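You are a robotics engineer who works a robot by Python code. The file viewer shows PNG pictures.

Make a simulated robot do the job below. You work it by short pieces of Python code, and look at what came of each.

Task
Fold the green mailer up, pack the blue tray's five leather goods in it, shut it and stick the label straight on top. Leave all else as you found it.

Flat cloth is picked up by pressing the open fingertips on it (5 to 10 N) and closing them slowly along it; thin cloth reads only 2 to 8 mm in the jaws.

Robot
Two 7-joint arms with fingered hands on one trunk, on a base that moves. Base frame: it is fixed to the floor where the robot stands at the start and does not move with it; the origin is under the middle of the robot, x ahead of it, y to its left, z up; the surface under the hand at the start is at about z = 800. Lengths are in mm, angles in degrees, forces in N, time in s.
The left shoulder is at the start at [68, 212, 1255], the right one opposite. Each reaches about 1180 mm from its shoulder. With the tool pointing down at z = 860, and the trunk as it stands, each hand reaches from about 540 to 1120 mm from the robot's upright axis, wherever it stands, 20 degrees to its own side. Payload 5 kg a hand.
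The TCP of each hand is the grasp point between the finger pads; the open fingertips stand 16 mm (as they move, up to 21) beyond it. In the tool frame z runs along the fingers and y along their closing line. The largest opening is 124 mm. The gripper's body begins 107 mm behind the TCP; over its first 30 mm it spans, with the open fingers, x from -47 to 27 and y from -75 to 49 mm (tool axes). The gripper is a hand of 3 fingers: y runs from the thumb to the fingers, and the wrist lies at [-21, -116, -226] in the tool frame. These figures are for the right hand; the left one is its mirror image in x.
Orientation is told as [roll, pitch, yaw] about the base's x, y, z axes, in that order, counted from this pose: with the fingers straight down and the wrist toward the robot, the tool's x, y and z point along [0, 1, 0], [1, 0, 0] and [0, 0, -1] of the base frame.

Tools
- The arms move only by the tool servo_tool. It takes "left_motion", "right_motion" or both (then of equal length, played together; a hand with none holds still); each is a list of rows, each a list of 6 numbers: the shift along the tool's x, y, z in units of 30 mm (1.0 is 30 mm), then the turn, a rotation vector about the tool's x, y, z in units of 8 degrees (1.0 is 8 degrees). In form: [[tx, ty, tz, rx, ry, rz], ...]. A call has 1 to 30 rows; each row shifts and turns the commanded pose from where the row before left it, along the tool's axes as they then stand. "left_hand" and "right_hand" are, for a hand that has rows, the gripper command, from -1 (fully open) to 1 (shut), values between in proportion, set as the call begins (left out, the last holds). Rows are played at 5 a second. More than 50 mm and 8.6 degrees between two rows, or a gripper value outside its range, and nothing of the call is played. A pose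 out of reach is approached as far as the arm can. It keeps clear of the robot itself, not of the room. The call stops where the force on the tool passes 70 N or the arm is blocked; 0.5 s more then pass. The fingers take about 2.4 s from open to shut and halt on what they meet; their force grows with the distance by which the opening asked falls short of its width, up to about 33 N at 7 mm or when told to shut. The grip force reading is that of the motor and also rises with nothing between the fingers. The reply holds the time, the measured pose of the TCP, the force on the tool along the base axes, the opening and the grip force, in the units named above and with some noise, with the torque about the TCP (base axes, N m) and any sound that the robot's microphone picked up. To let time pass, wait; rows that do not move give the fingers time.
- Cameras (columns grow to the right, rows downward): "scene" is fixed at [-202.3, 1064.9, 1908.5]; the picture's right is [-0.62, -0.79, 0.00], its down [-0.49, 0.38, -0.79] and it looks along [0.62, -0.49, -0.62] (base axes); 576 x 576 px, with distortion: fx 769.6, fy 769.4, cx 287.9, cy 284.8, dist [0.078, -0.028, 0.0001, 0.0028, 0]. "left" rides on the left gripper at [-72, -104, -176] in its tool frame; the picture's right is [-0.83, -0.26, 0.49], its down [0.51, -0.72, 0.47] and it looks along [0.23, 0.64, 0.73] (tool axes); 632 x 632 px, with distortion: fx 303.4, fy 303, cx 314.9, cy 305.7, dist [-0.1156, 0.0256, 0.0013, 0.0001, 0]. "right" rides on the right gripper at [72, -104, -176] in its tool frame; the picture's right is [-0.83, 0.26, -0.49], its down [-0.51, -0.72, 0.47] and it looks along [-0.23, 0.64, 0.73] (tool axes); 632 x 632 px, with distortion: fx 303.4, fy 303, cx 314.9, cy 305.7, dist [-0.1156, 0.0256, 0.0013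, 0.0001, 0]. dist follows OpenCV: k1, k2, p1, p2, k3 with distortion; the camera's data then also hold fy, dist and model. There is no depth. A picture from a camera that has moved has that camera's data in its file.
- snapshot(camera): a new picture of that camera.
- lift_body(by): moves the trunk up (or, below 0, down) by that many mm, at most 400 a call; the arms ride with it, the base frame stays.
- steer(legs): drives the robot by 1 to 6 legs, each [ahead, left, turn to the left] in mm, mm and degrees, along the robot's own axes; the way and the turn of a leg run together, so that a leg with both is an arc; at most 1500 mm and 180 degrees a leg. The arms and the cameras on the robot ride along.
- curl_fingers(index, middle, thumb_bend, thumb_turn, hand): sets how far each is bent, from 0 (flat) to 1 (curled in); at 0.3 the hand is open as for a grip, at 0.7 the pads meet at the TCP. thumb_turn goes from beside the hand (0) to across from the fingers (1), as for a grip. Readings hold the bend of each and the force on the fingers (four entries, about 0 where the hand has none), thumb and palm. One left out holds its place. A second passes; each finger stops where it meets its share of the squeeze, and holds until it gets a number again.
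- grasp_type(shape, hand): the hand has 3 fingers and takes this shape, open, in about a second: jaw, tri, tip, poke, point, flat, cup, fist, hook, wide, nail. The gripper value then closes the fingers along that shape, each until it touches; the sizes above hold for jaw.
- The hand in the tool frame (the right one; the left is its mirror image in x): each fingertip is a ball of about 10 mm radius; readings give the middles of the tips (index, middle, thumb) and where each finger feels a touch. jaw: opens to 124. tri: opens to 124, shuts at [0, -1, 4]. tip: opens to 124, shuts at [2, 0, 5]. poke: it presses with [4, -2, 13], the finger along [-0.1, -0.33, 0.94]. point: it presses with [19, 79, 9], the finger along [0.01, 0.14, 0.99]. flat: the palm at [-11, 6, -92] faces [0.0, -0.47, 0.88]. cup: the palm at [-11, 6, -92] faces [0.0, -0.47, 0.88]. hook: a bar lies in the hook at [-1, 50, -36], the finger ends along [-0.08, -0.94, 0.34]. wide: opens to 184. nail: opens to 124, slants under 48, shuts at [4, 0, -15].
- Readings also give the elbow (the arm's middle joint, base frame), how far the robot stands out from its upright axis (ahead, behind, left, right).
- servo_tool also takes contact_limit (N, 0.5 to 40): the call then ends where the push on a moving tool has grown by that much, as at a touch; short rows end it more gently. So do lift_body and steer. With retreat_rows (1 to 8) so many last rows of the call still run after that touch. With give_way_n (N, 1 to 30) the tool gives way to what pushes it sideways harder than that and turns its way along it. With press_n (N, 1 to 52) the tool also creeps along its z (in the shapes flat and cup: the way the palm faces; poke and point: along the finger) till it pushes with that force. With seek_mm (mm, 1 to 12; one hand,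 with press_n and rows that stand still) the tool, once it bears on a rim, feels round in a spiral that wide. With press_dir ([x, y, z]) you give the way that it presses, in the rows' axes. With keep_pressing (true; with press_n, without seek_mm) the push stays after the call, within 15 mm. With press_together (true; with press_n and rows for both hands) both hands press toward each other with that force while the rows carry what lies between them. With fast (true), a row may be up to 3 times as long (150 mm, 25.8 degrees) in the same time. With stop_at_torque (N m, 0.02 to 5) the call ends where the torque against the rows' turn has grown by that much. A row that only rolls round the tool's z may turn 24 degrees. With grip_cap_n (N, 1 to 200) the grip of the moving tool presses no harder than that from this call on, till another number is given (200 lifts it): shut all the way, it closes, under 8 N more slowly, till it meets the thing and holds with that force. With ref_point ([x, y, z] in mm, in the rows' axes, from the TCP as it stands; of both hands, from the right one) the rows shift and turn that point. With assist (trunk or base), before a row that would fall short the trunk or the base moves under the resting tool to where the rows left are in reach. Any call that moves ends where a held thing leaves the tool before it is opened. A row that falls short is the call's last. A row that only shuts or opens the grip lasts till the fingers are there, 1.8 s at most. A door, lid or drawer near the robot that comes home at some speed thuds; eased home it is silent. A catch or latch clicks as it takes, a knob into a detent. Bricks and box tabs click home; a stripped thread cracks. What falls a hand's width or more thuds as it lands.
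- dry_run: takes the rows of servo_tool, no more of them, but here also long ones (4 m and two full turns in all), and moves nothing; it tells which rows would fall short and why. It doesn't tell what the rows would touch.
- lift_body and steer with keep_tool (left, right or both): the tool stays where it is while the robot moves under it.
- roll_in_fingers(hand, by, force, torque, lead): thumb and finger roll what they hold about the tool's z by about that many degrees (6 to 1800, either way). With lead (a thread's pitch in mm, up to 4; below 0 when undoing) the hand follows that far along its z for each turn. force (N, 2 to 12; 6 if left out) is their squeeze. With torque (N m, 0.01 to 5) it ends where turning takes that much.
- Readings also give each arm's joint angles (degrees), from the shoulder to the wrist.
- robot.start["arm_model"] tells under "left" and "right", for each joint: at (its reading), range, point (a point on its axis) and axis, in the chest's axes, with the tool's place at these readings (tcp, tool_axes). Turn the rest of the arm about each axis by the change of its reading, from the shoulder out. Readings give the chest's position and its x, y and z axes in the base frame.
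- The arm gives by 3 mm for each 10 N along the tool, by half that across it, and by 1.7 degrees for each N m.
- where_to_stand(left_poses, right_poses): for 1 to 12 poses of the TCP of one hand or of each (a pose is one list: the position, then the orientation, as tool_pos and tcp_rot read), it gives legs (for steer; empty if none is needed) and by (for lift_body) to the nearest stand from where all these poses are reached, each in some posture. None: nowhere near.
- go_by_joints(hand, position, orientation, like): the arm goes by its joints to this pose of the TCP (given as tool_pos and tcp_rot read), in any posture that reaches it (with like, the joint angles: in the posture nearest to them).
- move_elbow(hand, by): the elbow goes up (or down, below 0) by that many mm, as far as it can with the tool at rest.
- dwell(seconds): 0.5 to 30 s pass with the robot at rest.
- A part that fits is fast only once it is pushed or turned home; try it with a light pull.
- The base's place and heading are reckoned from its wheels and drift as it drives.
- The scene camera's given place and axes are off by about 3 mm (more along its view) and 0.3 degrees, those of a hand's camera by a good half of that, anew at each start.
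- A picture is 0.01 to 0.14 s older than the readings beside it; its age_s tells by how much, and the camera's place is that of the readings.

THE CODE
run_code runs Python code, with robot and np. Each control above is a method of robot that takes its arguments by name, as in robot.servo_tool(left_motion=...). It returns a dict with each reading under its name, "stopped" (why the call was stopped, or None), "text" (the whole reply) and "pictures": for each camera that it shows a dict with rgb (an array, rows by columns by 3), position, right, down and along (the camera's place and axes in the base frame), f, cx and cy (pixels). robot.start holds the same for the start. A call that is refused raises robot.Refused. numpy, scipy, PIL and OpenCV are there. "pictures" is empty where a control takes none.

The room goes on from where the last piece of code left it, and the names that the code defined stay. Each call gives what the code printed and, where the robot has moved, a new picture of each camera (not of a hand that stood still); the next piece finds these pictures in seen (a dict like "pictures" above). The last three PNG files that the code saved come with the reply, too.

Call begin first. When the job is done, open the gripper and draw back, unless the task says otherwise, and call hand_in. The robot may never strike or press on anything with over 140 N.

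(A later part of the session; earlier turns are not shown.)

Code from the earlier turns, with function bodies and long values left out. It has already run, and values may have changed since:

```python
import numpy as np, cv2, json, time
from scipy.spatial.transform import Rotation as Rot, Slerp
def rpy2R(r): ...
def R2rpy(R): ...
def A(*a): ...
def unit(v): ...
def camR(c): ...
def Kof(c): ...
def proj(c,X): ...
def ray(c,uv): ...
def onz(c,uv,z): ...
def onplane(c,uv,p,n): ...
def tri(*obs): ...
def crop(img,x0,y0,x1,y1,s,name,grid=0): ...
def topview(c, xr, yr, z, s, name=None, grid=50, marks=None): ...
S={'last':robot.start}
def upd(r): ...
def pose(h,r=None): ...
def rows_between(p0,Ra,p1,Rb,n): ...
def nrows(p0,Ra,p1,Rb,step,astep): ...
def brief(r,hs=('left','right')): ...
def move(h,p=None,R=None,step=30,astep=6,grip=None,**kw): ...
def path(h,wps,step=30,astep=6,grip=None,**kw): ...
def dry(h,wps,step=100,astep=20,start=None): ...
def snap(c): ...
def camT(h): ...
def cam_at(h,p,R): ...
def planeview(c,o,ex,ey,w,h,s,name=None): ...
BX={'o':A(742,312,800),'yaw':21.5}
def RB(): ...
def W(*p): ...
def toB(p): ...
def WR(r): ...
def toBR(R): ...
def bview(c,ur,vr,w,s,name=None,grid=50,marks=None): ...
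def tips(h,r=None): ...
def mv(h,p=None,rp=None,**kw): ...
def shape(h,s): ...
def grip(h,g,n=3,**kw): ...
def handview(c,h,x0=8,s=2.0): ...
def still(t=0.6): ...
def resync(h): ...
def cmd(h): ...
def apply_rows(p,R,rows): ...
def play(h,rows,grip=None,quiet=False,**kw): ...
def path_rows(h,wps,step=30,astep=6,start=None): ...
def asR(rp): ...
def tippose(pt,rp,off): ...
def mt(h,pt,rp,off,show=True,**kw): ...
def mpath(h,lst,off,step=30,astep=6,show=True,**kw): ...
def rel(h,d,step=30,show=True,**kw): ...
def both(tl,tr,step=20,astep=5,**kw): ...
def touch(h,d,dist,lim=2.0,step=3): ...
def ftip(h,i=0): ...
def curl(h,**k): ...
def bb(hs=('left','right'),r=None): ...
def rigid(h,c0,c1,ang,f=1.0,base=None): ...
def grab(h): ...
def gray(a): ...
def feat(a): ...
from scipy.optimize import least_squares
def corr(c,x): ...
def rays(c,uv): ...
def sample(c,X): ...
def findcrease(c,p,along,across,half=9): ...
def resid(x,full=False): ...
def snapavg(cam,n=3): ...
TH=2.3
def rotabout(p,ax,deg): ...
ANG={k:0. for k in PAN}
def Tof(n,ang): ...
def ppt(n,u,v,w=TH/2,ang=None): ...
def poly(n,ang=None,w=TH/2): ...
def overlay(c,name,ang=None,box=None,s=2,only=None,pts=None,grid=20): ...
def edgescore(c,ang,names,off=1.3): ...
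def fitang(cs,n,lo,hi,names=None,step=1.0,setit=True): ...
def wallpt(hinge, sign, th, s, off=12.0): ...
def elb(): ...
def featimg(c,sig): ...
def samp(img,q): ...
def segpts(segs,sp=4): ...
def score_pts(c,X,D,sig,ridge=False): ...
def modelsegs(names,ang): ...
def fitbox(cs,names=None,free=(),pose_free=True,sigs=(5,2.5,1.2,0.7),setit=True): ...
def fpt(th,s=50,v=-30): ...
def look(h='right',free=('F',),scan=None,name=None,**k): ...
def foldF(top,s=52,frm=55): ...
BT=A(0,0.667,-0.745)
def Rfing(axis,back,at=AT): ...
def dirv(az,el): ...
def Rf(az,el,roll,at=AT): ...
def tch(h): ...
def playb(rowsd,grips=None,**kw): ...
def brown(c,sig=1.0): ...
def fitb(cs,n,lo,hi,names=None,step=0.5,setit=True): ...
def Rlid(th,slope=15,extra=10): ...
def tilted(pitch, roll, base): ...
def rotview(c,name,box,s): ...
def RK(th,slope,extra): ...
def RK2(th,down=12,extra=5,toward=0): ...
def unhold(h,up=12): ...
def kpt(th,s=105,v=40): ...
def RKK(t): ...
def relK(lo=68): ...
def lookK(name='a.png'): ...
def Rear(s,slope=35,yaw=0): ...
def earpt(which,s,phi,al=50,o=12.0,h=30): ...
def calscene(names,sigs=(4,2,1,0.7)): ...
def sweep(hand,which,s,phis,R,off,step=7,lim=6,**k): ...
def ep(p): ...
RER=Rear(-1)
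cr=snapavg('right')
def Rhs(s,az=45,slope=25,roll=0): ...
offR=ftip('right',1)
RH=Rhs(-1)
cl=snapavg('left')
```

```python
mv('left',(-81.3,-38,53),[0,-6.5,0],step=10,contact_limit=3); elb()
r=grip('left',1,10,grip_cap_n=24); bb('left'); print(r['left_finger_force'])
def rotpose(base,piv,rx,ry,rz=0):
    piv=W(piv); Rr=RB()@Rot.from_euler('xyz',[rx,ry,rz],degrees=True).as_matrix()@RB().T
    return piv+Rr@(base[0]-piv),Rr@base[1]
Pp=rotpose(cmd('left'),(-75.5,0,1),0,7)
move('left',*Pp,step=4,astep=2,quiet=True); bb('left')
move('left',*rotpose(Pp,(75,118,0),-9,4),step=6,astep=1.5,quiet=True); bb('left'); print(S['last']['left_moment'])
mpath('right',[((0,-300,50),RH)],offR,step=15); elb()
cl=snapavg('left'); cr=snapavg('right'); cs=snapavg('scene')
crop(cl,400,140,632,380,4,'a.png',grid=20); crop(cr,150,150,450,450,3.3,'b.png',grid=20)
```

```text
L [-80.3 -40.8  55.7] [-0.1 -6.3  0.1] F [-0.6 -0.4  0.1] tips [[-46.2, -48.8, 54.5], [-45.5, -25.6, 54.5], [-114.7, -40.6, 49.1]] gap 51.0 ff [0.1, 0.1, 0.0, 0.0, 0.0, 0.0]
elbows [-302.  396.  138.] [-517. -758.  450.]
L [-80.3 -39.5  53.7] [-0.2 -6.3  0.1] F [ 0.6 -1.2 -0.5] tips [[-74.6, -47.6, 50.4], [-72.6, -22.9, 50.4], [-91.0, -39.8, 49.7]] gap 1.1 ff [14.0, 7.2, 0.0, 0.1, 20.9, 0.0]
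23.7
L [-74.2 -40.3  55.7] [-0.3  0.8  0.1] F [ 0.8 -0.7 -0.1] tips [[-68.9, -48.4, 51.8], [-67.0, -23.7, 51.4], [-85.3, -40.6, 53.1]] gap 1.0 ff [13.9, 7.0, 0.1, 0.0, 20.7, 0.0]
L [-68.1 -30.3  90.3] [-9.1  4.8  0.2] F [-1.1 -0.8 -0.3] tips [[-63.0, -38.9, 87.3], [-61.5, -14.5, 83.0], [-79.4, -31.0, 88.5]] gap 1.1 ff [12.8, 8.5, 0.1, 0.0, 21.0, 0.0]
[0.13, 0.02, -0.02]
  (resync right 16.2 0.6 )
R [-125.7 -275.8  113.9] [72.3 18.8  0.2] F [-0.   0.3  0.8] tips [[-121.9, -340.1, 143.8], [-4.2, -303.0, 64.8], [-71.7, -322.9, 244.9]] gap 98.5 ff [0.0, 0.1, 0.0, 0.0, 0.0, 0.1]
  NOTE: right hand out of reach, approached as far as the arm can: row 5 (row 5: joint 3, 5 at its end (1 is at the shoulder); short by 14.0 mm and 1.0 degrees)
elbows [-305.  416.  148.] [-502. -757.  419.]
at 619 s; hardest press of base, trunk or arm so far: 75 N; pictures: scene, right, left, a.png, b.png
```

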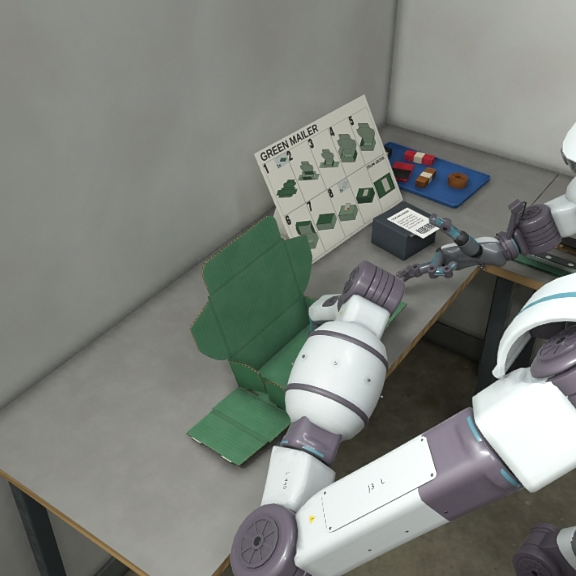

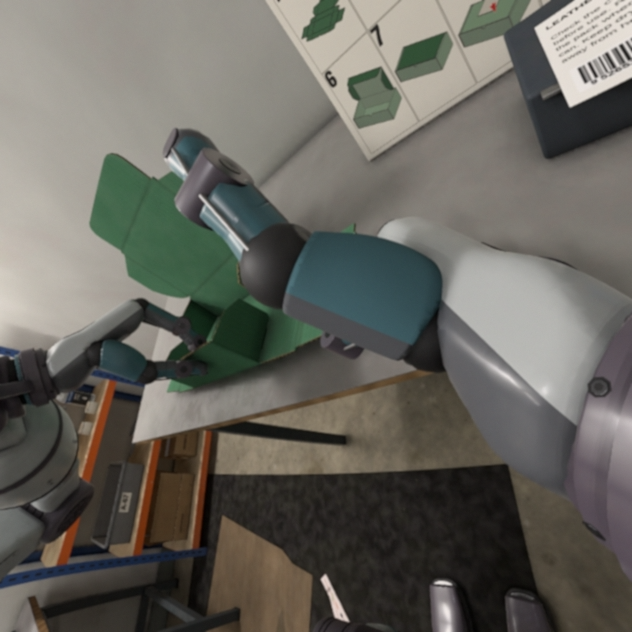

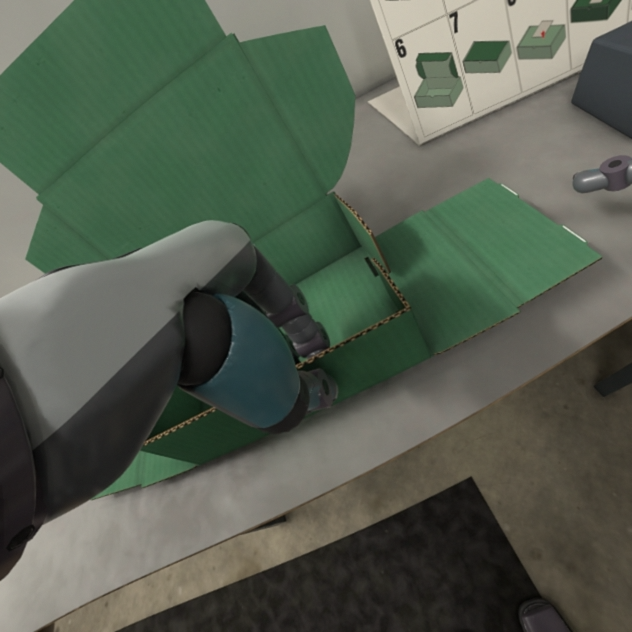

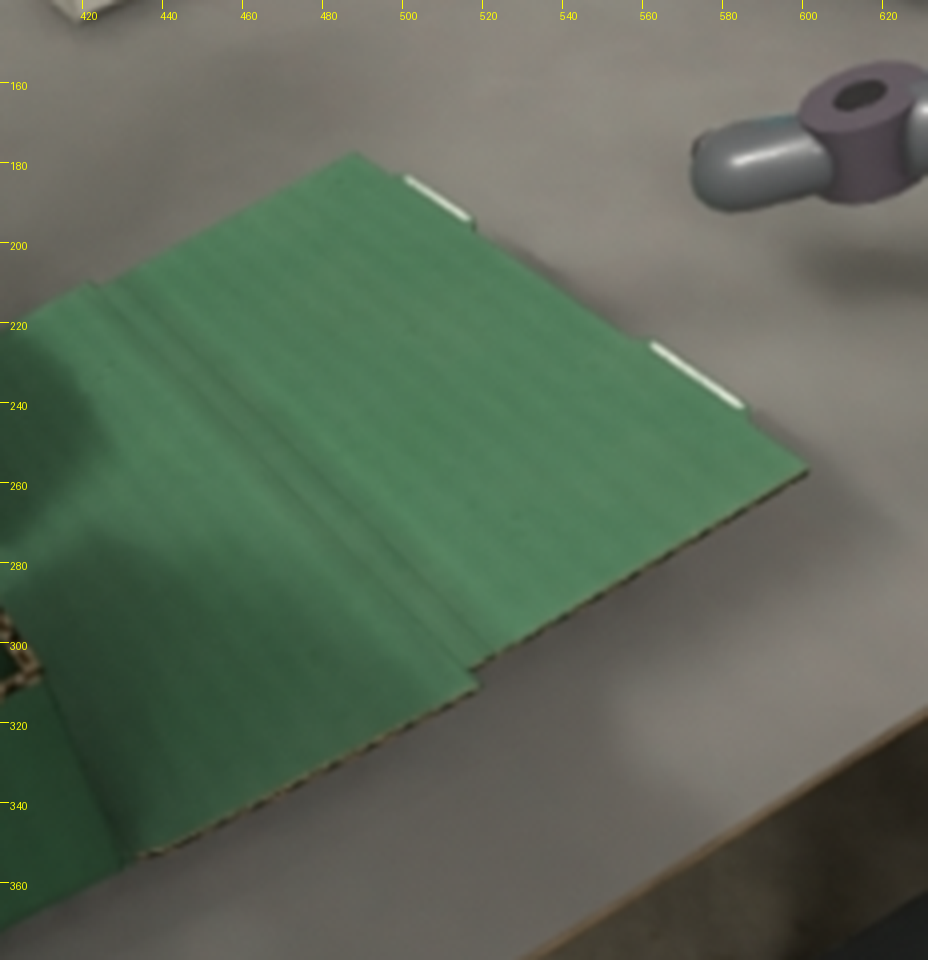

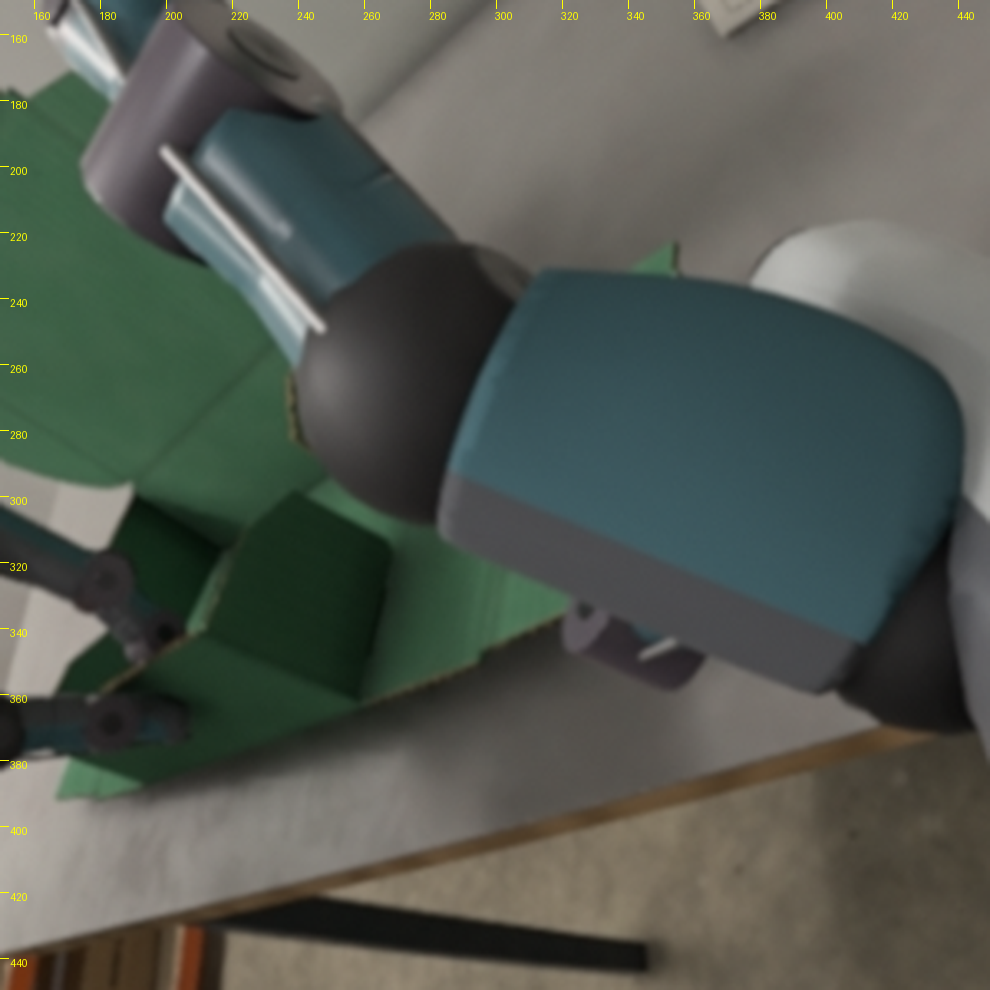

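```python
cs=snapavg('scene',2); cl=snapavg('left',2); cr=snapavg('right',2)
crop(cs,0,0,576,576,1.6,'s.png',grid=50); crop(cl,0,0,632,632,1.4,'l.png',grid=50); crop(cr,0,0,632,632,1.4,'r.png',grid=50)
bb(); elb(); print(BX,ANG)
print(toB(Pp[0]),toBR(Pp[1]))
```

```text
L [-68.4 -30.4  90.3] [-9.   4.8  0.2] F [-0.6 -0.3  0.2] tips [[-63.3, -39.0, 87.3], [-61.7, -14.7, 83.1], [-79.7, -31.2, 88.5]] gap 1.1 ff [12.7, 8.4, 0.0, 0.1, 21.0, 0.0]
R [-125.7 -275.8  113.9] [72.3 18.8  0.2] F [-0.   0.3  0.8] tips [[-121.9, -340.1, 143.8], [-4.2, -303.0, 64.8], [-71.7, -322.9, 244.9]] gap 98.5 ff [0.0, 0.1, 0.0, 0.0, 0.0, 0.1]
  NOTE: right hand out of reach, approached as far as the arm can: row 5 (row 5: joint 3, 5 at its end (1 is at the shoulder); short by 14.0 mm and 1.0 degrees)
elbows [-305.  416.  148.] [-502. -757.  419.]
{'o': array([667.72157789, 344.77317631, 800.        ]), 'yaw': np.float64(11.242326120168654)} {'base': 0.0, 'F': 83.5, 'K': 82.63982859507477, 'lid': 0.8940727781066555, 'tuck': 0.0, 'eFL': 92.5, 'eKL': 98.0, 'SL': 0.0, 'rL': 0.0, 'IL': 0.0, 'wL': 6.408793010858645, 'eFR': 91.0, 'eKR': 84.0, 'SR': 0.0, 'rR': 0.0, 'IR': 0.0, 'wR': 4.082476534729999}
[-74.91956182 -38.          53.31924208] [ 2.73266199e-16  5.00000000e-01 -2.84518318e-16]
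at 619 s; hardest press of base, trunk or arm so far: 75 N; pictures: s.png, l.png, r.png
```

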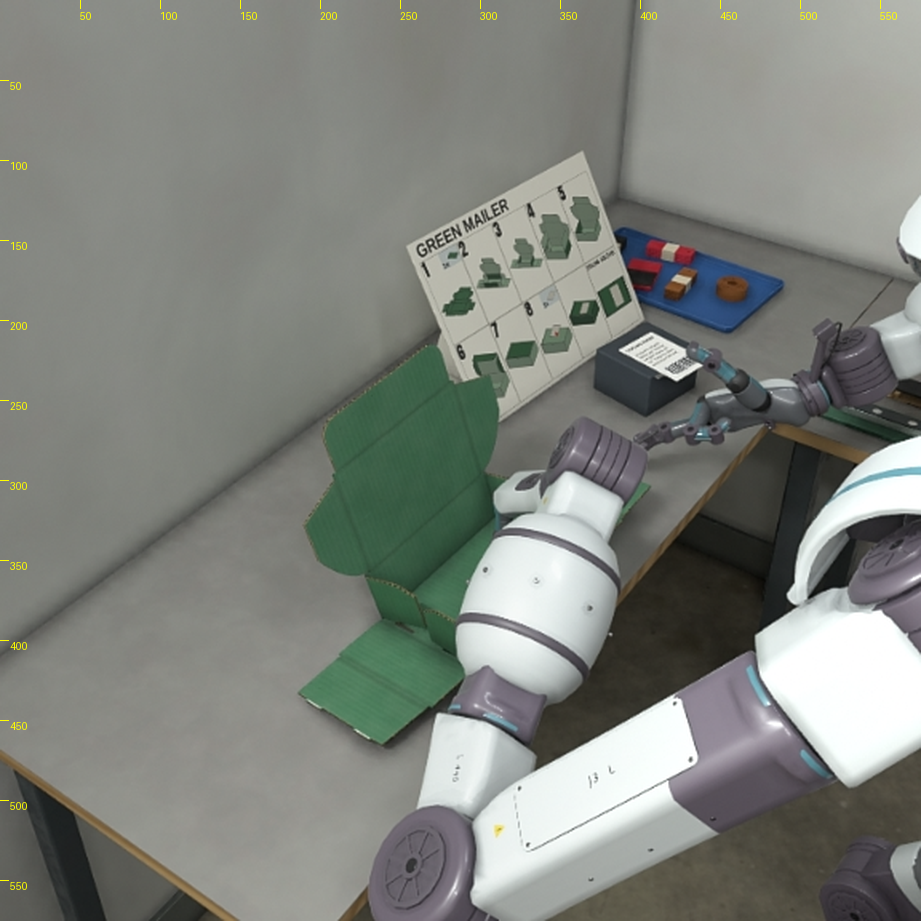

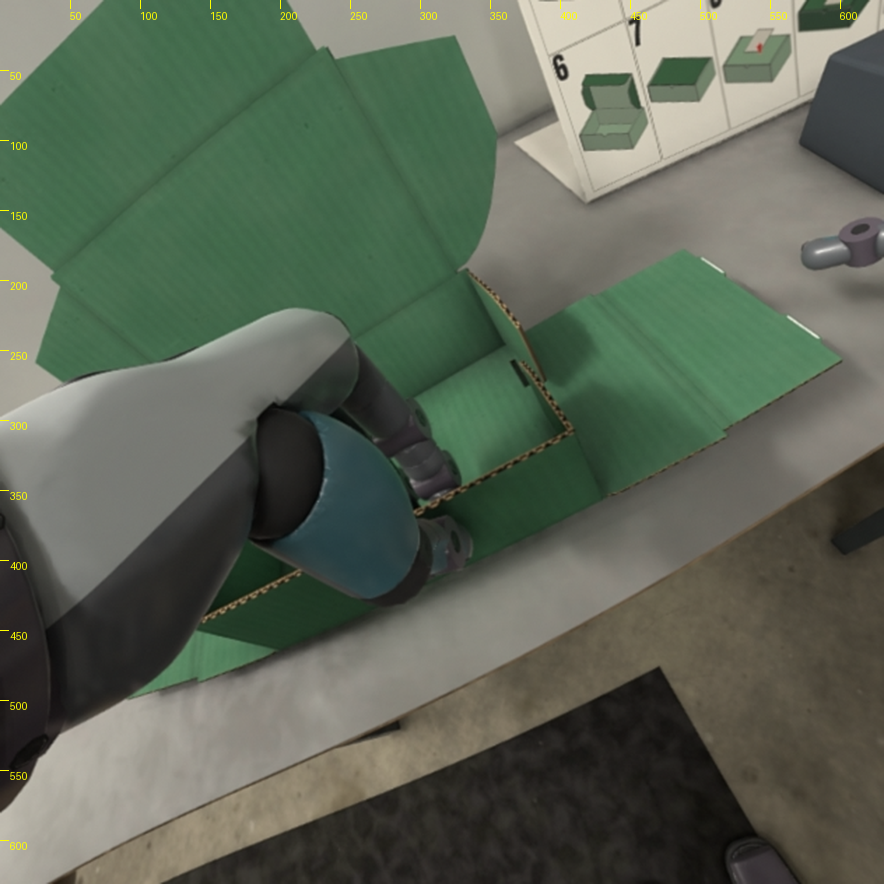

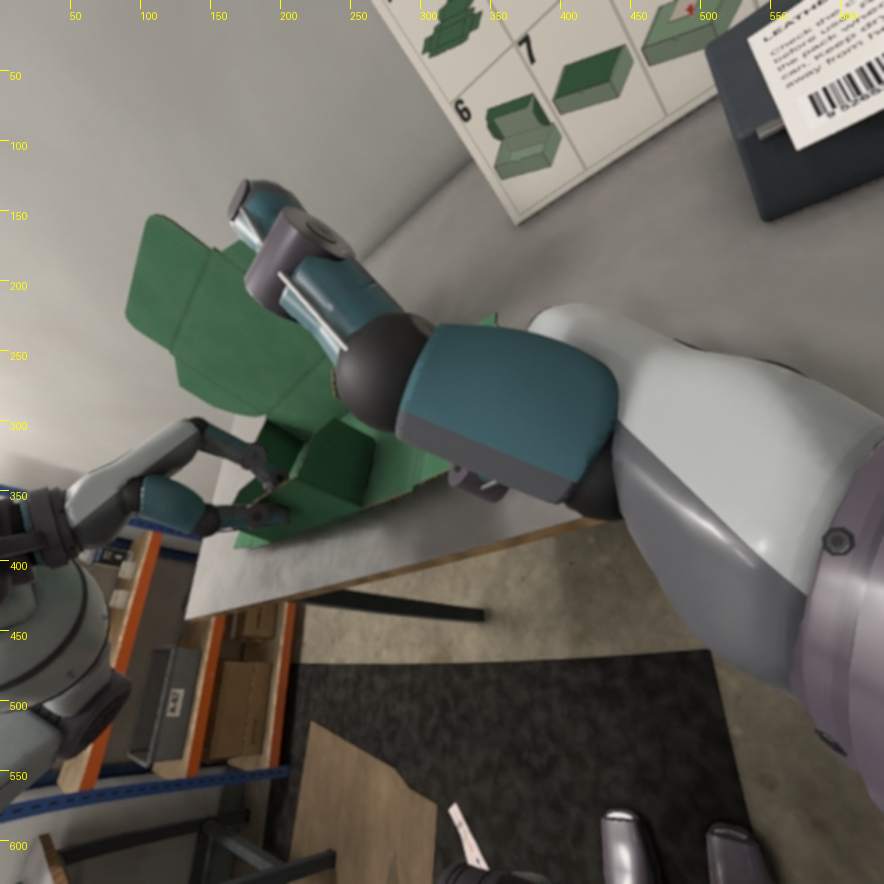

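```python
import pprint
pprint.pprint(robot.start['arm_model'],width=170)
print([k for k in S['last'].keys()])
print(robot.start['text'][:3000])
```

```text
{'left': {'at': [17.64, 49.46, 35.55, 128.2, 58.28, -94.24, 10.0],
          'axis': [[0.0, -1.0, 0.0],
                   [0.953, 0.0, 0.3031],
                   [-0.197, -0.76, 0.6193],
                   [0.7415, -0.5288, -0.413],
                   [-0.3822, 0.1731, -0.9077],
                   [-0.0792, -0.9848, -0.1544],
                   [-0.8899, 0.0, 0.4562]],
          'point': [[20.0, 127.9, 0.0],
                    [20.0, 211.7, 0.0],
                    [48.3, 320.8, -88.9],
                    [137.3, 588.9, -272.3],
                    [211.1, 594.3, -146.7],
                    [325.8, 542.3, 125.9],
                    [374.8, 542.3, 100.8]],
          'range': [[-66.0, 170.0], [-23.0, 147.0], [-147.0, 147.0], [2.0, 144.0], [-164.0, 164.0], [-115.0, 115.0], [-172.0, 172.0]],
          'slides': [False, False, False, False, False, False, False],
          'tcp': [528.4, 520.9, -26.5],
          'tool_axes': [[0.0, 1.0, 0.0], [0.8999, 0.0, 0.4362], [0.4362, 0.0, -0.8999]]},
 'right': {'at': [55.45, 12.93, -27.34, 123.43, 8.47, -110.62, 32.07],
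           'axis': [[0.0, -1.0, 0.0],
                    [-0.5671, 0.0, -0.8236],
                    [0.8028, -0.2238, -0.5527],
                    [0.0968, -0.8657, 0.491],
                    [0.0488, 0.4969, 0.8664],
                    [0.2421, -0.8475, 0.4724],
                    [0.8897, -0.0002, -0.4565]],
           'point': [[20.0, -128.0, 0.0],
                     [20.0, -211.7, 0.0],
                     [135.2, -243.8, -79.3],
                     [425.2, -302.7, -240.3],
                     [467.8, -230.3, -121.1],
                     [482.4, -81.1, 139.1],
                     [531.4, -81.1, 114.0]],
           'range': [[-66.0, 170.0], [-23.0, 147.0], [-147.0, 147.0], [2.0, 144.0], [-164.0, 164.0], [-115.0, 115.0], [-172.0, 172.0]],
           'slides': [False, False, False, False, False, False, False],
           'tcp': [684.9, -59.8, -13.4],
           'tool_axes': [[0.0003, 1.0, 0.0001], [0.9, -0.0003, 0.4358], [0.4358, -0.0001, -0.9]]}}
['stopped', 'text', 'time_s', 'left_tool_pos', 'left_tcp_rot', 'left_ft_force', 'left_moment', 'left_finger_gap', 'left_finger_force', 'left_shape', 'left_bend', 'left_finger forces', 'left_fingertips', 'left_touch', 'left_joint angles', 'left_elbow', 'right_tool_pos', 'right_tcp_rot', 'right_ft_force', 'right_moment', 'right_finger_gap', 'right_finger_force', 'right_shape', 'right_bend', 'right_finger forces', 'right_fingertips', 'right_joint angles', 'right_elbow', 'right hand out of reach, approached as far as the arm can', "right joints allow a turn about the tool's z of", 'trunk travel left (down, up)', 'robot x, y, heading', 'stands out', 'chest position', 'chest axes', 'hardest press of base, trunk or arm so far', 'stops so far', 'pictures']
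time_s: 0.0
left_tool_pos: [515.6, 519.9, 1009.2]
left_tcp_rot: [0.1, 0.0, 0.0]
left_ft_force: [0.5, -0.4, 0.4]
left_moment: [0.02, -0.01, -0.02]
left_finger_gap: 123.9
left_finger_force: 0.1
left_shape: jaw
left_bend: [0.3, 0.3, 0.3, 0.97]
left_finger forces: [0.0, 0.1, 0.0, 0.1, 0.0, 0.1]
left_fingertips: [[-8.9, 71.3, 4.0], [16.5, 70.9, 5.2], [0.3, -71.4, 1.1]]
left_joint angles: [17.6, 49.5, 35.6, 128.2, 58.3, -94.2, 10.0]
left_elbow: [57.8, 589.5, 959.3]
right_tool_pos: [660.8, -60.5, 952.0]
right_tcp_rot: [0.1, 0.0, 0.0]
right_ft_force: [0.0, 0.1, -0.1]
right_moment: [0.0, -0.01, 0.0]
right_finger_gap: 123.7
right_finger_force: 0.0
right_shape: jaw
right_bend: [0.3, 0.3, 0.3, 0.97]
right_finger forces: [0.0, 0.0, 0.0, 0.1, 0.0, 0.1]
right_fingertips: [[8.8, 70.7, 4.0], [-16.4, 71.3, 5.0], [0.4, -71.6, 2.0]]
right_joint angles: [55.5, 12.9, -27.3, 123.4, 8.5, -110.6, 32.1]
right_elbow: [325.1, -305.1, 861.7]
trunk travel left (down, up): [-448.0, 115.0]
robot x, y, heading: [-1.8, 0.4, 0.1]
stands out: [756.0, 260.0, 676.0, 384.0]
chest position: [50.7, -0.2, 1263.9]
chest axes: [[0.8999, 0.0, -0.4362], [0.0, 1.0, 0.0], [0.4362, 0.0, 0.8999]]
at 619 s; hardest press of base, trunk or arm so far: 75 N; pictures: none, as the robot has not moved
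```

```python
src='''
AM=robot.start['arm_model']
def _rv(ax,t):
    x,y,z=ax; c,s=np.cos(t),np.sin(t); C=1-c
    return np.array([[c+x*x*C,x*y*C-z*s,x*z*C+y*s],[y*x*C+z*s,c+y*y*C,y*z*C-x*s],[z*x*C-y*s,z*y*C+x*s,c+z*z*C]])
AMX={h:dict(ax=[unit(a) for a in AM[h]['axis']],pt=np.array(AM[h]['point']),at=np.array(AM[h]['at']),rg=np.array(AM[h]['range']),tcp=np.array(AM[h]['tcp']),R=np.array(AM[h]['tool_axes']).T) for h in ('left','right')}
def chest(r=None):
    r=r or S['last']; M=np.array(r['chest axes']).T; u,s,vt=np.linalg.svd(M); return np.array(r['chest position']),u@vt
def fk(h,q,ch=None):
    m=AMX[h]; t,R=ch or chest(); t=t.copy(); P=[];Z=[]
    for i in range(7):
        P.append(t+R@m['pt'][i]); Z.append(R@m['ax'][i])
        Ri=_rv(m['ax'][i],np.radians(q[i]-m['at'][i])); t=t+R@(m['pt'][i]-Ri@m['pt'][i]); R=R@Ri
    return t+R@m['tcp'],R@m['R'],np.array(P),np.array(Z)
def ik(h,p,R,q0,ch=None,it=60,lim=True):
    q=np.array(q0,float); rg=AMX[h]['rg']; ch=ch or chest()
    for k in range(it):
        pp,RR,P,Z=fk(h,q,ch); e=np.r_[(p-pp)/300,Rot.from_matrix(R@RR.T).as_rotvec()]
        if np.linalg.norm(e)<2e-3: return q,True
        J=np.vstack([np.cross(Z,pp-P).T/300,Z.T]); dq=J.T@np.linalg.solve(J@J.T+0.003*np.eye(6),e)
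        dq=np.degrees(dq); dq*=min(1,25/np.abs(dq).max()); q=q+dq
        if lim: q=np.clip(q,rg[:,0],rg[:,1])
    return q,False
def margin(h,q): rg=AMX[h]['rg']; return float(np.minimum(q-rg[:,0],rg[:,1]-q).min())
def postures(h,p,R,n=60,ch=None,show=True,seed=0):
    rng=np.random.default_rng(seed); rg=AMX[h]['rg']; out=[]
    for i in range(n):
        q,ok=ik(h,p,R,rng.uniform(rg[:,0],rg[:,1]),ch)
        if ok and not any(np.abs(q-o).max()<18 for o in out): out.append(q)
    out.sort(key=lambda q:fk(h,q,ch)[2][3][2])
    if show:
        for q in out:
            P=fk(h,q,ch)[2]; print(q.round(0),'m',round(margin(h,q)),'elbow',toB(P[3]).round(),'wrist',toB(P[5]).round())
    return out
def jq(h): return np.array(S['last'][h+'_joint angles'])
'''
open('h12.py','w').write(src); exec(src)
for h in ('left','right'):
    p,R,P,Z=fk(h,jq(h)); print(p.round(1),pose(h)[0],np.abs(R-pose(h)[1]).max().round(3),P[3].round(),S['last'][h+'_elbow'])
import time
for nm,Rr in (('RH',Rhs(-1)),('RH az25',Rhs(-1,25,25)),('RH az60',Rhs(-1,60,25)),('RER',Rear(-1))):
    print(nm); t=time.time(); postures('right',*tippose((0,-240,16),Rr,offR),n=40); print(time.time()-t)
```

```text
[607.2 302.9 890. ] [606.6 301.6 890.3] 0.001 [290. 690. 951.] [287.6, 693.0, 947.8]
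[599.6  49.3 914.1] [598.2  49.8 913.9] 0.001 [ 321. -494. 1218.] [322.9, -495.4, 1218.7]
RH
[  21.  -14.   38.  129. -119.  105. -153.] m 9 elbow [-543. -183.  -15.] wrist [-216. -436.  145.]
[  23.  -16.   40.  129.   59. -108.   26.] m 7 elbow [-531. -167.  -12.] wrist [-216. -435.  145.]
[   6.   14.   19.  129. -105.   73. -140.] m 15 elbow [-638. -415.   10.] wrist [-216. -436.  145.]
[  -1.   39.    8.  129.  -97.   47. -134.] m 15 elbow [-630. -590.  108.] wrist [-216. -436.  145.]
[ -2.  44.   5. 129.  84. -41.  47.] m 15 elbow [-619. -619.  133.] wrist [-216. -436.  145.]
[   8.   76.  -23.  129.  -77.    6. -138.] m 15 elbow [-489. -736.  321.] wrist [-216. -435.  145.]
[ 21.  80. -38. 129. -25.   2. 172.] m 0 elbow [-462. -741.  351.] wrist [-216. -436.  145.]
[ 22.  81. -39. 129. 164.  -2. -17.] m 0 elbow [-460. -741.  353.] wrist [-216. -435.  145.]
[  25.   81.  -43.  129. -164.   -2.  -49.] m 0 elbow [-455. -742.  358.] wrist [-216. -436.  145.]
[ 56.  84. -76. 129.  75.   6.  74.] m 15 elbow [-429. -742.  383.] wrist [-216. -435.  145.]
[  61.   84.  -82.  129. -106.   -6. -105.] m 15 elbow [-426. -742.  387.] wrist [-215. -436.  145.]
[  85.   84. -107.  129.  -99.   -9. -110.] m 15 elbow [-410. -740.  401.] wrist [-216. -436.  145.]
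[ 104.   82. -128.  129.  -96.  -12. -112.] m 15 elbow [-395. -737.  416.] wrist [-215. -436.  145.]
[-66.  99.  42. 129.  86.  14.  67.] m 0 elbow [-383. -735.  425.] wrist [-216. -435.  145.]
[ -66.   99.   42.  129.  -94.  -14. -113.] m 0 elbow [-383. -735.  425.] wrist [-216. -436.  145.]
[ 122.   79. -147.  129.   87.   16.   66.] m 0 elbow [-370. -731.  436.] wrist [-216. -435.  145.]
[ 122.   79. -147.  129.  -93.  -16. -114.] m 0 elbow [-370. -731.  436.] wrist [-216. -435.  145.]
[ -47.  106.   18.  129.  -90.  -23. -114.] m 15 elbow [-333. -717.  466.] wrist [-216. -436.  145.]
[ 122.   -8.  147.  129.  -58. -110.  -90.] m 0 elbow [ -51. -188.  474.] wrist [-216. -436.  145.]
0.5046916007995605
RH az25
[  11.  -23.   30.  137. -132.   84. -148.] m 0 elbow [-621. -114.   15.] wrist [-270. -350.  145.]
[ 11. -23.  30. 137.  48. -84.  32.] m 0 elbow [-621. -114.   15.] wrist [-270. -350.  145.]
[ -3.  24.   4. 137.  46. -44.  72.] m 7 elbow [-680. -490.   55.] wrist [-270. -350.  145.]
[  -3.   40.   -4.  137. -145.   33.  -88.] m 7 elbow [-639. -593.  114.] wrist [-270. -350.  145.]
[   0.   53.  -13.  137. -164.   26.  -61.] m 0 elbow [-584. -661.  175.] wrist [-270. -350.  145.]
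[ 14.  68. -33. 137. -16. -26. 160.] m 7 elbow [-495. -714.  259.] wrist [-270. -350.  145.]
[ 14.  69. -33. 137. 164.  26. -20.] m 0 elbow [-495. -714.  260.] wrist [-270. -350.  145.]
0.6198246479034424
RH az60
[  24.   -3.   36.  120.   71. -112.   26.] m 3 elbow [-508. -273.  -24.] wrist [-158. -485.  145.]
[  26.   -5.   37.  120. -110.  115. -155.] m 0 elbow [-498. -256.  -23.] wrist [-158. -485.  145.]
[  13.   18.   22.  120.  -95.   88. -149.] m 23 elbow [-577. -440.    8.] wrist [-158. -485.  145.]
[  5.  43.   8. 120.  99. -60.  30.] m 24 elbow [-582. -611.  117.] wrist [-158. -485.  145.]
[   9.   73.  -16.  120.  -50.   30. -169.] m 3 elbow [-492. -730.  301.] wrist [-158. -485.  145.]
[ 49.  83. -63. 120. -20.  22. 166.] m 6 elbow [-431. -742.  380.] wrist [-158. -485.  145.]
[-61.  99.  42. 120.   9.  21. 139.] m 5 elbow [-383. -735.  433.] wrist [-158. -485.  145.]
[ 126.   80. -147.  120.   16.   22.  133.] m 0 elbow [-372. -732.  444.] wrist [-158. -485.  145.]
[ -54.  101.   33.  120. -164.  -22.  -47.] m 0 elbow [-371. -732.  445.] wrist [-158. -485.  145.]
[ 119.   -8.  139.  120.  -72. -112.  -91.] m 3 elbow [ -51. -189.  458.] wrist [-158. -485.  145.]
[121.  -7. 141. 120. 107. 110.  88.] m 5 elbow [ -49. -200.  467.] wrist [-158. -485.  145.]
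[ -36.  121.    2.  120. -119.  -37.  -84.] m 24 elbow [-250. -663.  540.] wrist [-158. -485.  145.]
0.5783753395080566
RER
[  38.   12.   23.  106.   84. -115.  115.] m 0 elbow [-384. -381.    8.] wrist [  -6. -492.  210.]
[ 38.  12.  23. 106. -96. 115. -65.] m 0 elbow [-384. -381.    8.] wrist [  -6. -492.  210.]
[ 33.  29.  10. 106. -83.  97. -65.] m 18 elbow [-417. -503.   46.] wrist [  -6. -492.  210.]
[ 32.  48.  -6. 106. -68.  76. -70.] m 38 elbow [-423. -625.  141.] wrist [  -6. -492.  210.]
[ 43.  67. -32. 106. -50.  58. -81.] m 38 elbow [-394. -699.  267.] wrist [  -6. -492.  210.]
[ 75.  75. -72. 106. 148. -49.  86.] m 16 elbow [-358. -717.  360.] wrist [  -6. -493.  210.]
[ 113.   74. -117.  106.  164.  -45.   72.] m 0 elbow [-322. -712.  430.] wrist [  -6. -492.  210.]
[ 135.   67. -147.  106.    2.   43. -123.] m 0 elbow [-284. -691.  493.] wrist [  -6. -492.  210.]
[ 124.  -12.  132.  106.  -84. -115.    2.] m 0 elbow [ -59. -163.  501.] wrist [  -6. -492.  210.]
[ -40.  116.   26.  106.   10.   44. -129.] m 26 elbow [-267. -678.  516.] wrist [  -6. -492.  210.]
[ -37.  119.   20.  106. -164.  -45.   46.] m 0 elbow [-252. -665.  535.] wrist [  -6. -492.  210.]
0.595055103302002
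at 619 s; hardest press of base, trunk or arm so far: 75 N; pictures: none, as the robot has not moved
```

```python
resync('right')
rel('right',(-10,-10,70),step=20); elb(); print(jq('right'))
RP=Rear(-1,32,-15)
print(toBR(RB()@RP))
postures('right',*tippose((0,-300,110),RP,offR),n=40)
r=dry('right',[tippose((0,-300,130),RP,offR)],step=30,astep=7)
print([l for l in r['text'].split('\n')][:5])
```

```text
R [-135.4 -285.4  182. ] [72.3 18.8  0.2] F [ 0.8 -0.1 -1. ] tips [[-131.5, -349.7, 211.9], [-13.8, -312.6, 132.9], [-81.1, -333.5, 313.1]] gap 98.7 ff [0.1, 0.1, 0.1, 0.0, 0.1, 0.0]
elbows [-305.  416.  148.] [-547. -756.  443.]
[ 111.6  102.  -116.9  135.1  141.7  -13.9   15.1]
[180.          73.83814926  75.        ]
[  40.   11.   35.  116.   86. -115.  130.] m 0 elbow [-370. -377.   12.] wrist [ -74. -552.  291.]
[ 40.  11.  35. 116. -94. 115. -50.] m 0 elbow [-370. -378.   12.] wrist [ -74. -552.  291.]
[ 23.  42.  17. 116. -74.  79. -54.] m 28 elbow [-473. -603.  106.] wrist [ -74. -552.  291.]
[ 16.  61.   9. 116. -59.  59. -63.] m 28 elbow [-488. -697.  227.] wrist [ -74. -552.  291.]
[ 14.  85.  -6. 116. -28.  41. -88.] m 28 elbow [-454. -749.  405.] wrist [ -74. -552.  291.]
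[ 86.  89. -81. 116. 160. -39.  85.] m 4 elbow [-441. -750.  440.] wrist [ -74. -552.  291.]
[-66.  91.  70. 116. 161. -39.  85.] m 0 elbow [-440. -750.  442.] wrist [ -74. -552.  291.]
[-66.  91.  70. 116. -19.  39. -95.] m 0 elbow [-440. -750.  442.] wrist [ -73. -552.  291.]
[ 128.   89. -124.  116.  -19.   39.  -96.] m 23 elbow [-439. -749.  444.] wrist [ -74. -552.  291.]
[ 129.   89. -125.  116.  161.  -39.   84.] m 3 elbow [-440. -750.  444.] wrist [ -74. -552.  291.]
[ 151.   89. -147.  116.  162.  -39.   83.] m 0 elbow [-438. -749.  448.] wrist [ -74. -552.  291.]
[ 151.   89. -147.  116.  -18.   39.  -97.] m 0 elbow [-438. -749.  448.] wrist [ -73. -552.  291.]
[  -4.  108.   -4.  116. -164.  -39.   54.] m 0 elbow [-377. -721.  566.] wrist [ -74. -552.  291.]
12 rows: every row is in reach
right fingertips at the last pose, as now bent (base frame): [[746.0, -32.0, 1048.0], [728.0, 51.0, 929.0], [856.0, -53.0, 1028.0]]
['every row is in reach', 'right fingertips at the last pose, as now bent (base frame): [[746.0, -32.0, 1048.0], [728.0, 51.0, 929.0], [856.0, -53.0, 1028.0]]']
at 620 s; hardest press of base, trunk or arm so far: 75 N; pictures: scene, right
```

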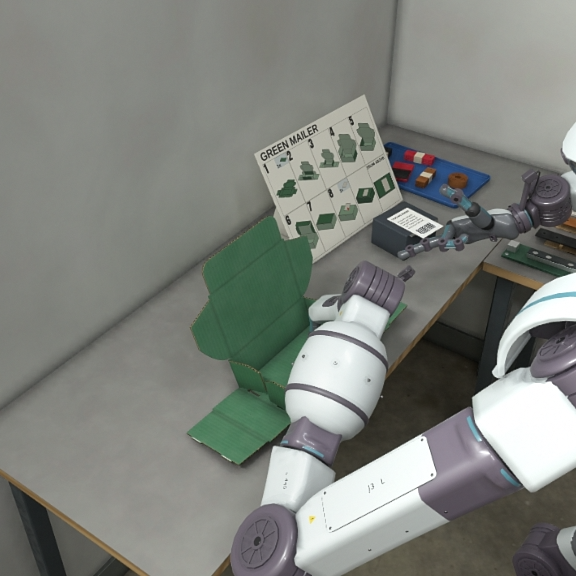

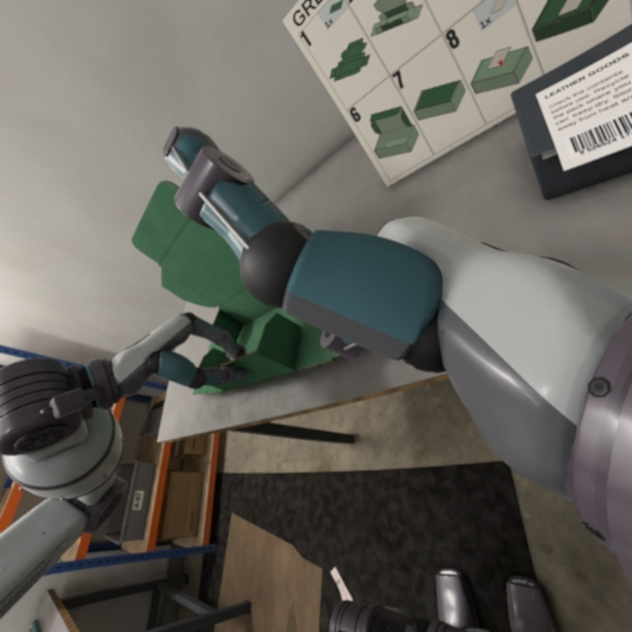

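```python
mt('right',(0,-305,130),RP,offR,step=25,astep=6); elb(); print(jq('right'))
r=dry('right',[tippose((0,-305,18),RP,offR),tippose((0,-240,18),RP,offR),tippose((0,-215,90),RP,offR),tippose((0,-130,130),RP,offR)],step=30,astep=7)
cr=snapavg('right',2); cl=snapavg('left',2)
crop(cr,0,0,632,632,1.4,'r.png',grid=50); crop(cl,316,100,632,416,2.8,'l.png',grid=20)
```

```text
R [  11.1 -321.2  261.9] [179.9  74.   75.1] F [-0.1 -0.6 -0.4] tips [[1.5, -390.3, 248.5], [-0.4, -304.7, 129.5], [105.8, -432.8, 228.4]] gap 98.7 ff [0.0, 0.0, 0.1, 0.0, 0.0, 0.0]
elbows [-305.  416.  148.] [-450. -749.  445.]
[104.3  90.1 -97.4 115.9 158.9 -40.9  88. ]
14 rows: every row is in reach
right fingertips at the last pose, as now bent (base frame): [[712.0, 134.0, 1048.0], [694.0, 218.0, 929.0], [822.0, 112.0, 1028.0]]
at 623 s; hardest press of base, trunk or arm so far: 75 N; pictures: scene, right, r.png, l.png
```

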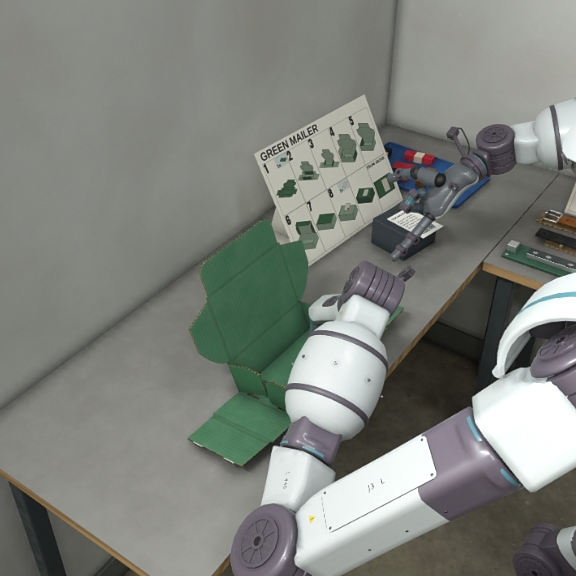

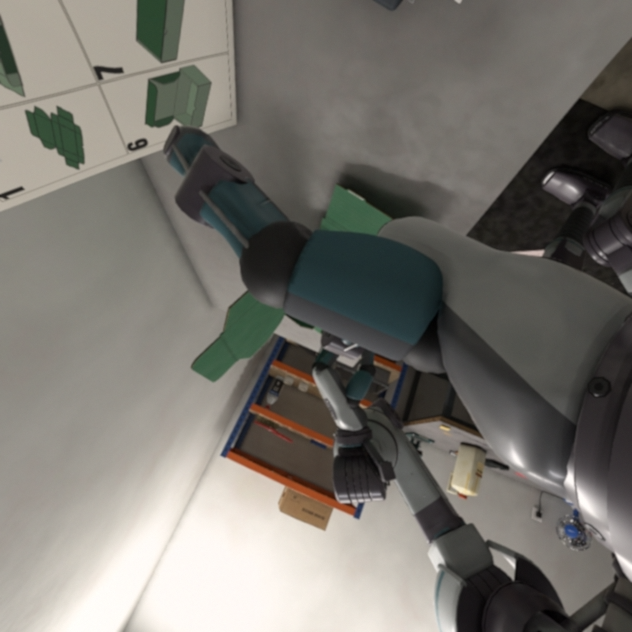

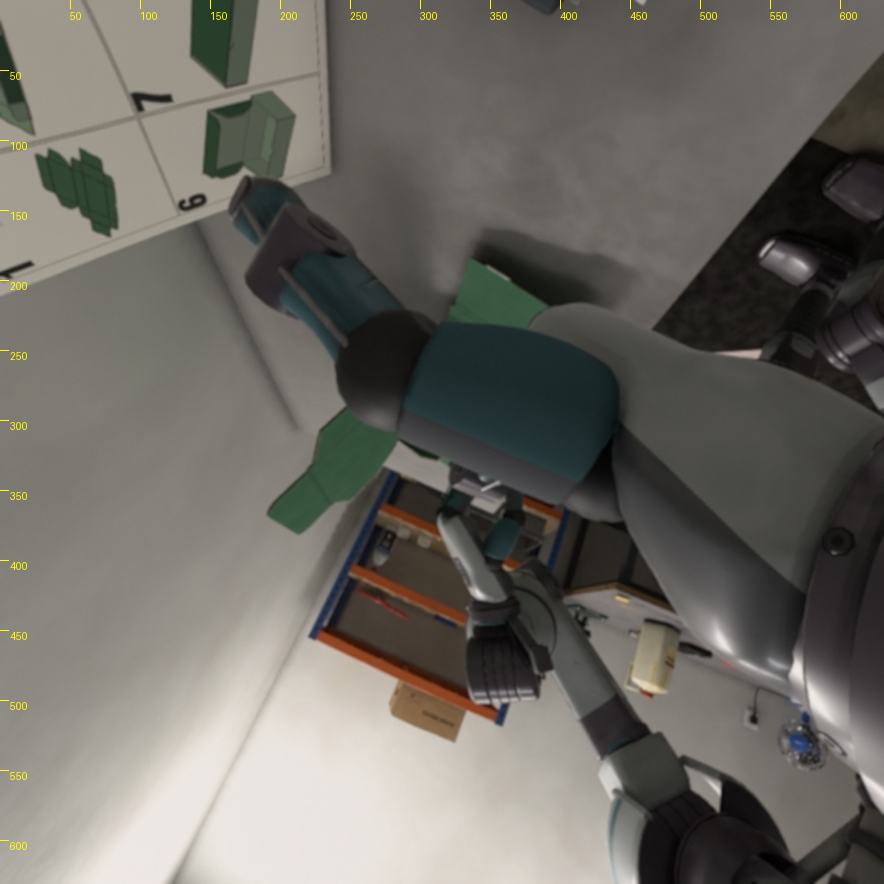

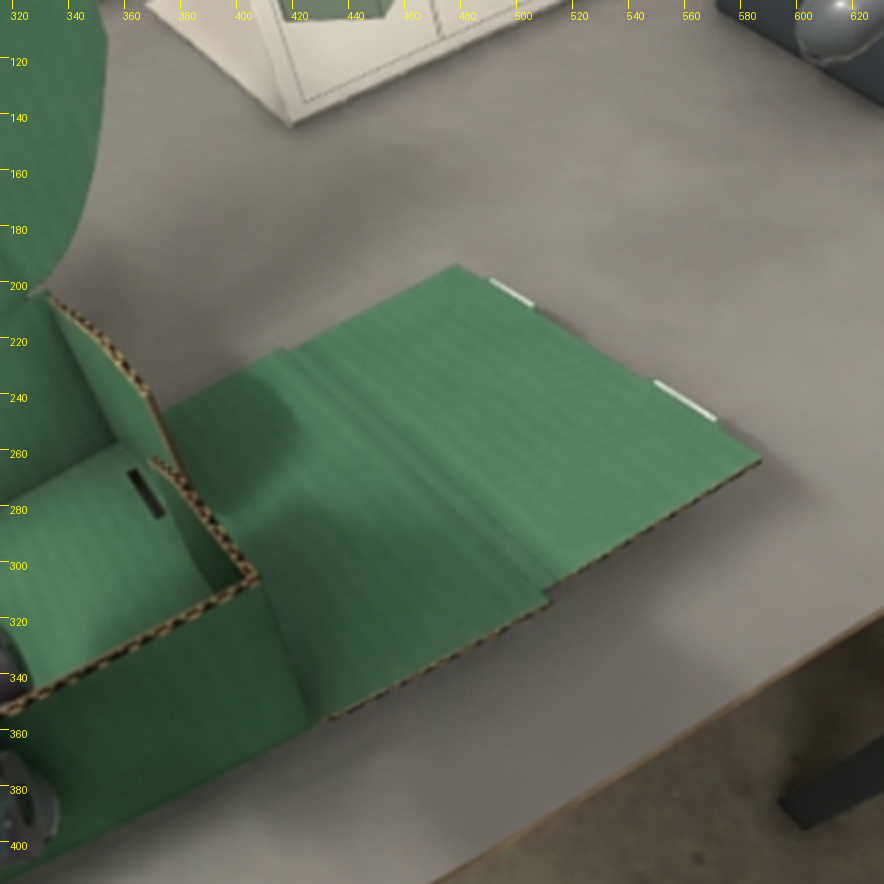

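```python
X,e=tri((cl,(478.5,194)),(cr,(337.5,186))); print(toB(X),e)
for z in (10,20,30,40,50): 
    a=toB(onz(cl,(478.5,194),800+z)); b=toB(onz(cl,(587.5,263.5),800+z)); print(z,a.round(),b.round(),np.linalg.norm(a-b).round(1))
print(S['last']['time_s'])
```

```text
[  68.44881455 -251.71669132   24.44719676] [1.2, 1.2]
10 [  83. -262.   10.] [ -50. -287.   10.] 134.9
20 [  74. -255.   20.] [ -54. -280.   20.] 129.9
30 [  65. -248.   30.] [ -58. -272.   30.] 124.9
40 [  56. -241.   40.] [ -61. -264.   40.] 119.9
50 [  48. -234.   50.] [ -65. -256.   50.] 114.9
623.4
at 623 s; hardest press of base, trunk or arm so far: 75 N; pictures: none, as the robot has not moved
```

```python
obs=[('IR',70,-265,(478.5,194)),('IR',-70,-265,(587.5,263.5)),('SR',-76,-189,(512,314)),('SR',76,-189,(416,224)),('SR',-76,-118.3,(431,357)),('base',55,-111.3,(363,267)),('base',25,-111.3,(373,284)),('F',-146.5,-114.8,(407,306)),('K',146.2,-114.8,(333,205))]
def resid(x):
    a=dict(ANG); a['F']=x[6]; a['SR']=x[7]; a['K']=x[8]; Rr=Rot.from_euler('xyz',x[3:6],degrees=True).as_matrix(); o=[]
    for n,u,v,uv in obs: o+=list(proj(cl,W(Rr@ppt(n,u,v,TH,a)+x[:3]))-A(uv))
    o+=list(proj(cr,W(Rr@ppt('IR',70,-265,TH,a)+x[:3]))-A(337.5,186))
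    return np.r_[o,0.2*(x[7]),0.2*(x[8]-83)]
s=least_squares(resid,[0,0,20,-8,4,0,88,0,83]); print(s.x.round(1),s.fun.round(1))
x=s.x; Rr=Rot.from_euler('xyz',x[3:6],degrees=True).as_matrix(); a=dict(ANG); a['SR']=x[7]
for u,v in ((70,-265),(-70,-265),(75,118),(-75,118),(75,-118),(-75,-118)): print(u,v,(Rr@ppt('IR' if v<-200 else 'base',u,v,0,a)+x[:3]).round(1))
print(proj(cl,tips('right')[1]))
```

```text
[-7.9  9.  23.  -2.7 11.1  1.8 88.5 -0.5 86.3] [ 0.4 -0.1  2.3  0.2 -0.2  0.4  0.  -0.  -0.8  0.5 -1.5  0.7 -0.7  0.2
  0.1 -0.1 -0.3 -0.1 -2.3 -2.7 -0.1  0.7]
70 -265 [  71.  -253.5   20.3]
-70 -265 [ -66.3 -257.7   47.1]
75 118 [ 60.9 129.    3.2]
-75 118 [-86.2 124.5  32. ]
75 -118 [  70.3 -106.6   13.9]
-75 -118 [ -76.8 -111.1   42.7]
[619.98996594 102.17828288]
at 623 s; hardest press of base, trunk or arm so far: 75 N; pictures: none, as the robot has not moved
```

```python
offR=ftip('right',1)
mpath('right',[((-30,-300,40),RP),((-30,-292,18),RP)],offR,step=20); elb()
mt('right',(-30,-238,17),RP,offR,step=8); elb(); print(jq('right'))
cl=snapavg('left',2); crop(cl,316,100,632,416,2.8,'l.png',grid=20)
```

```text
R [ -16.4 -308.3  151. ] [179.1  73.8  74.5] F [ 0.2 -0.4 -0.2] tips [[-25.7, -377.4, 137.4], [-27.4, -291.5, 18.6], [78.7, -418.3, 118.3]] gap 98.8 ff [0.1, 0.0, 0.0, 0.0, 0.0, 0.0]
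elbows [-303.  412.  155.] [-437. -749.  406.]
R [ -19.3 -253.6  149.5] [179.3  73.9  74.5] F [ 0.4 -0.2  0.2] tips [[-28.8, -322.7, 136.0], [-30.4, -237.0, 17.1], [75.3, -364.8, 116.2]] gap 98.4 ff [0.1, 0.2, 0.0, 0.0, 0.1, 0.0]
elbows [-302.  413.  150.] [-423. -739.  375.]
[ 47.2  81.8 -50.8 118.2 153.  -30.5  82.8]
at 629 s; hardest press of base, trunk or arm so far: 75 N; pictures: scene, right, l.png
```

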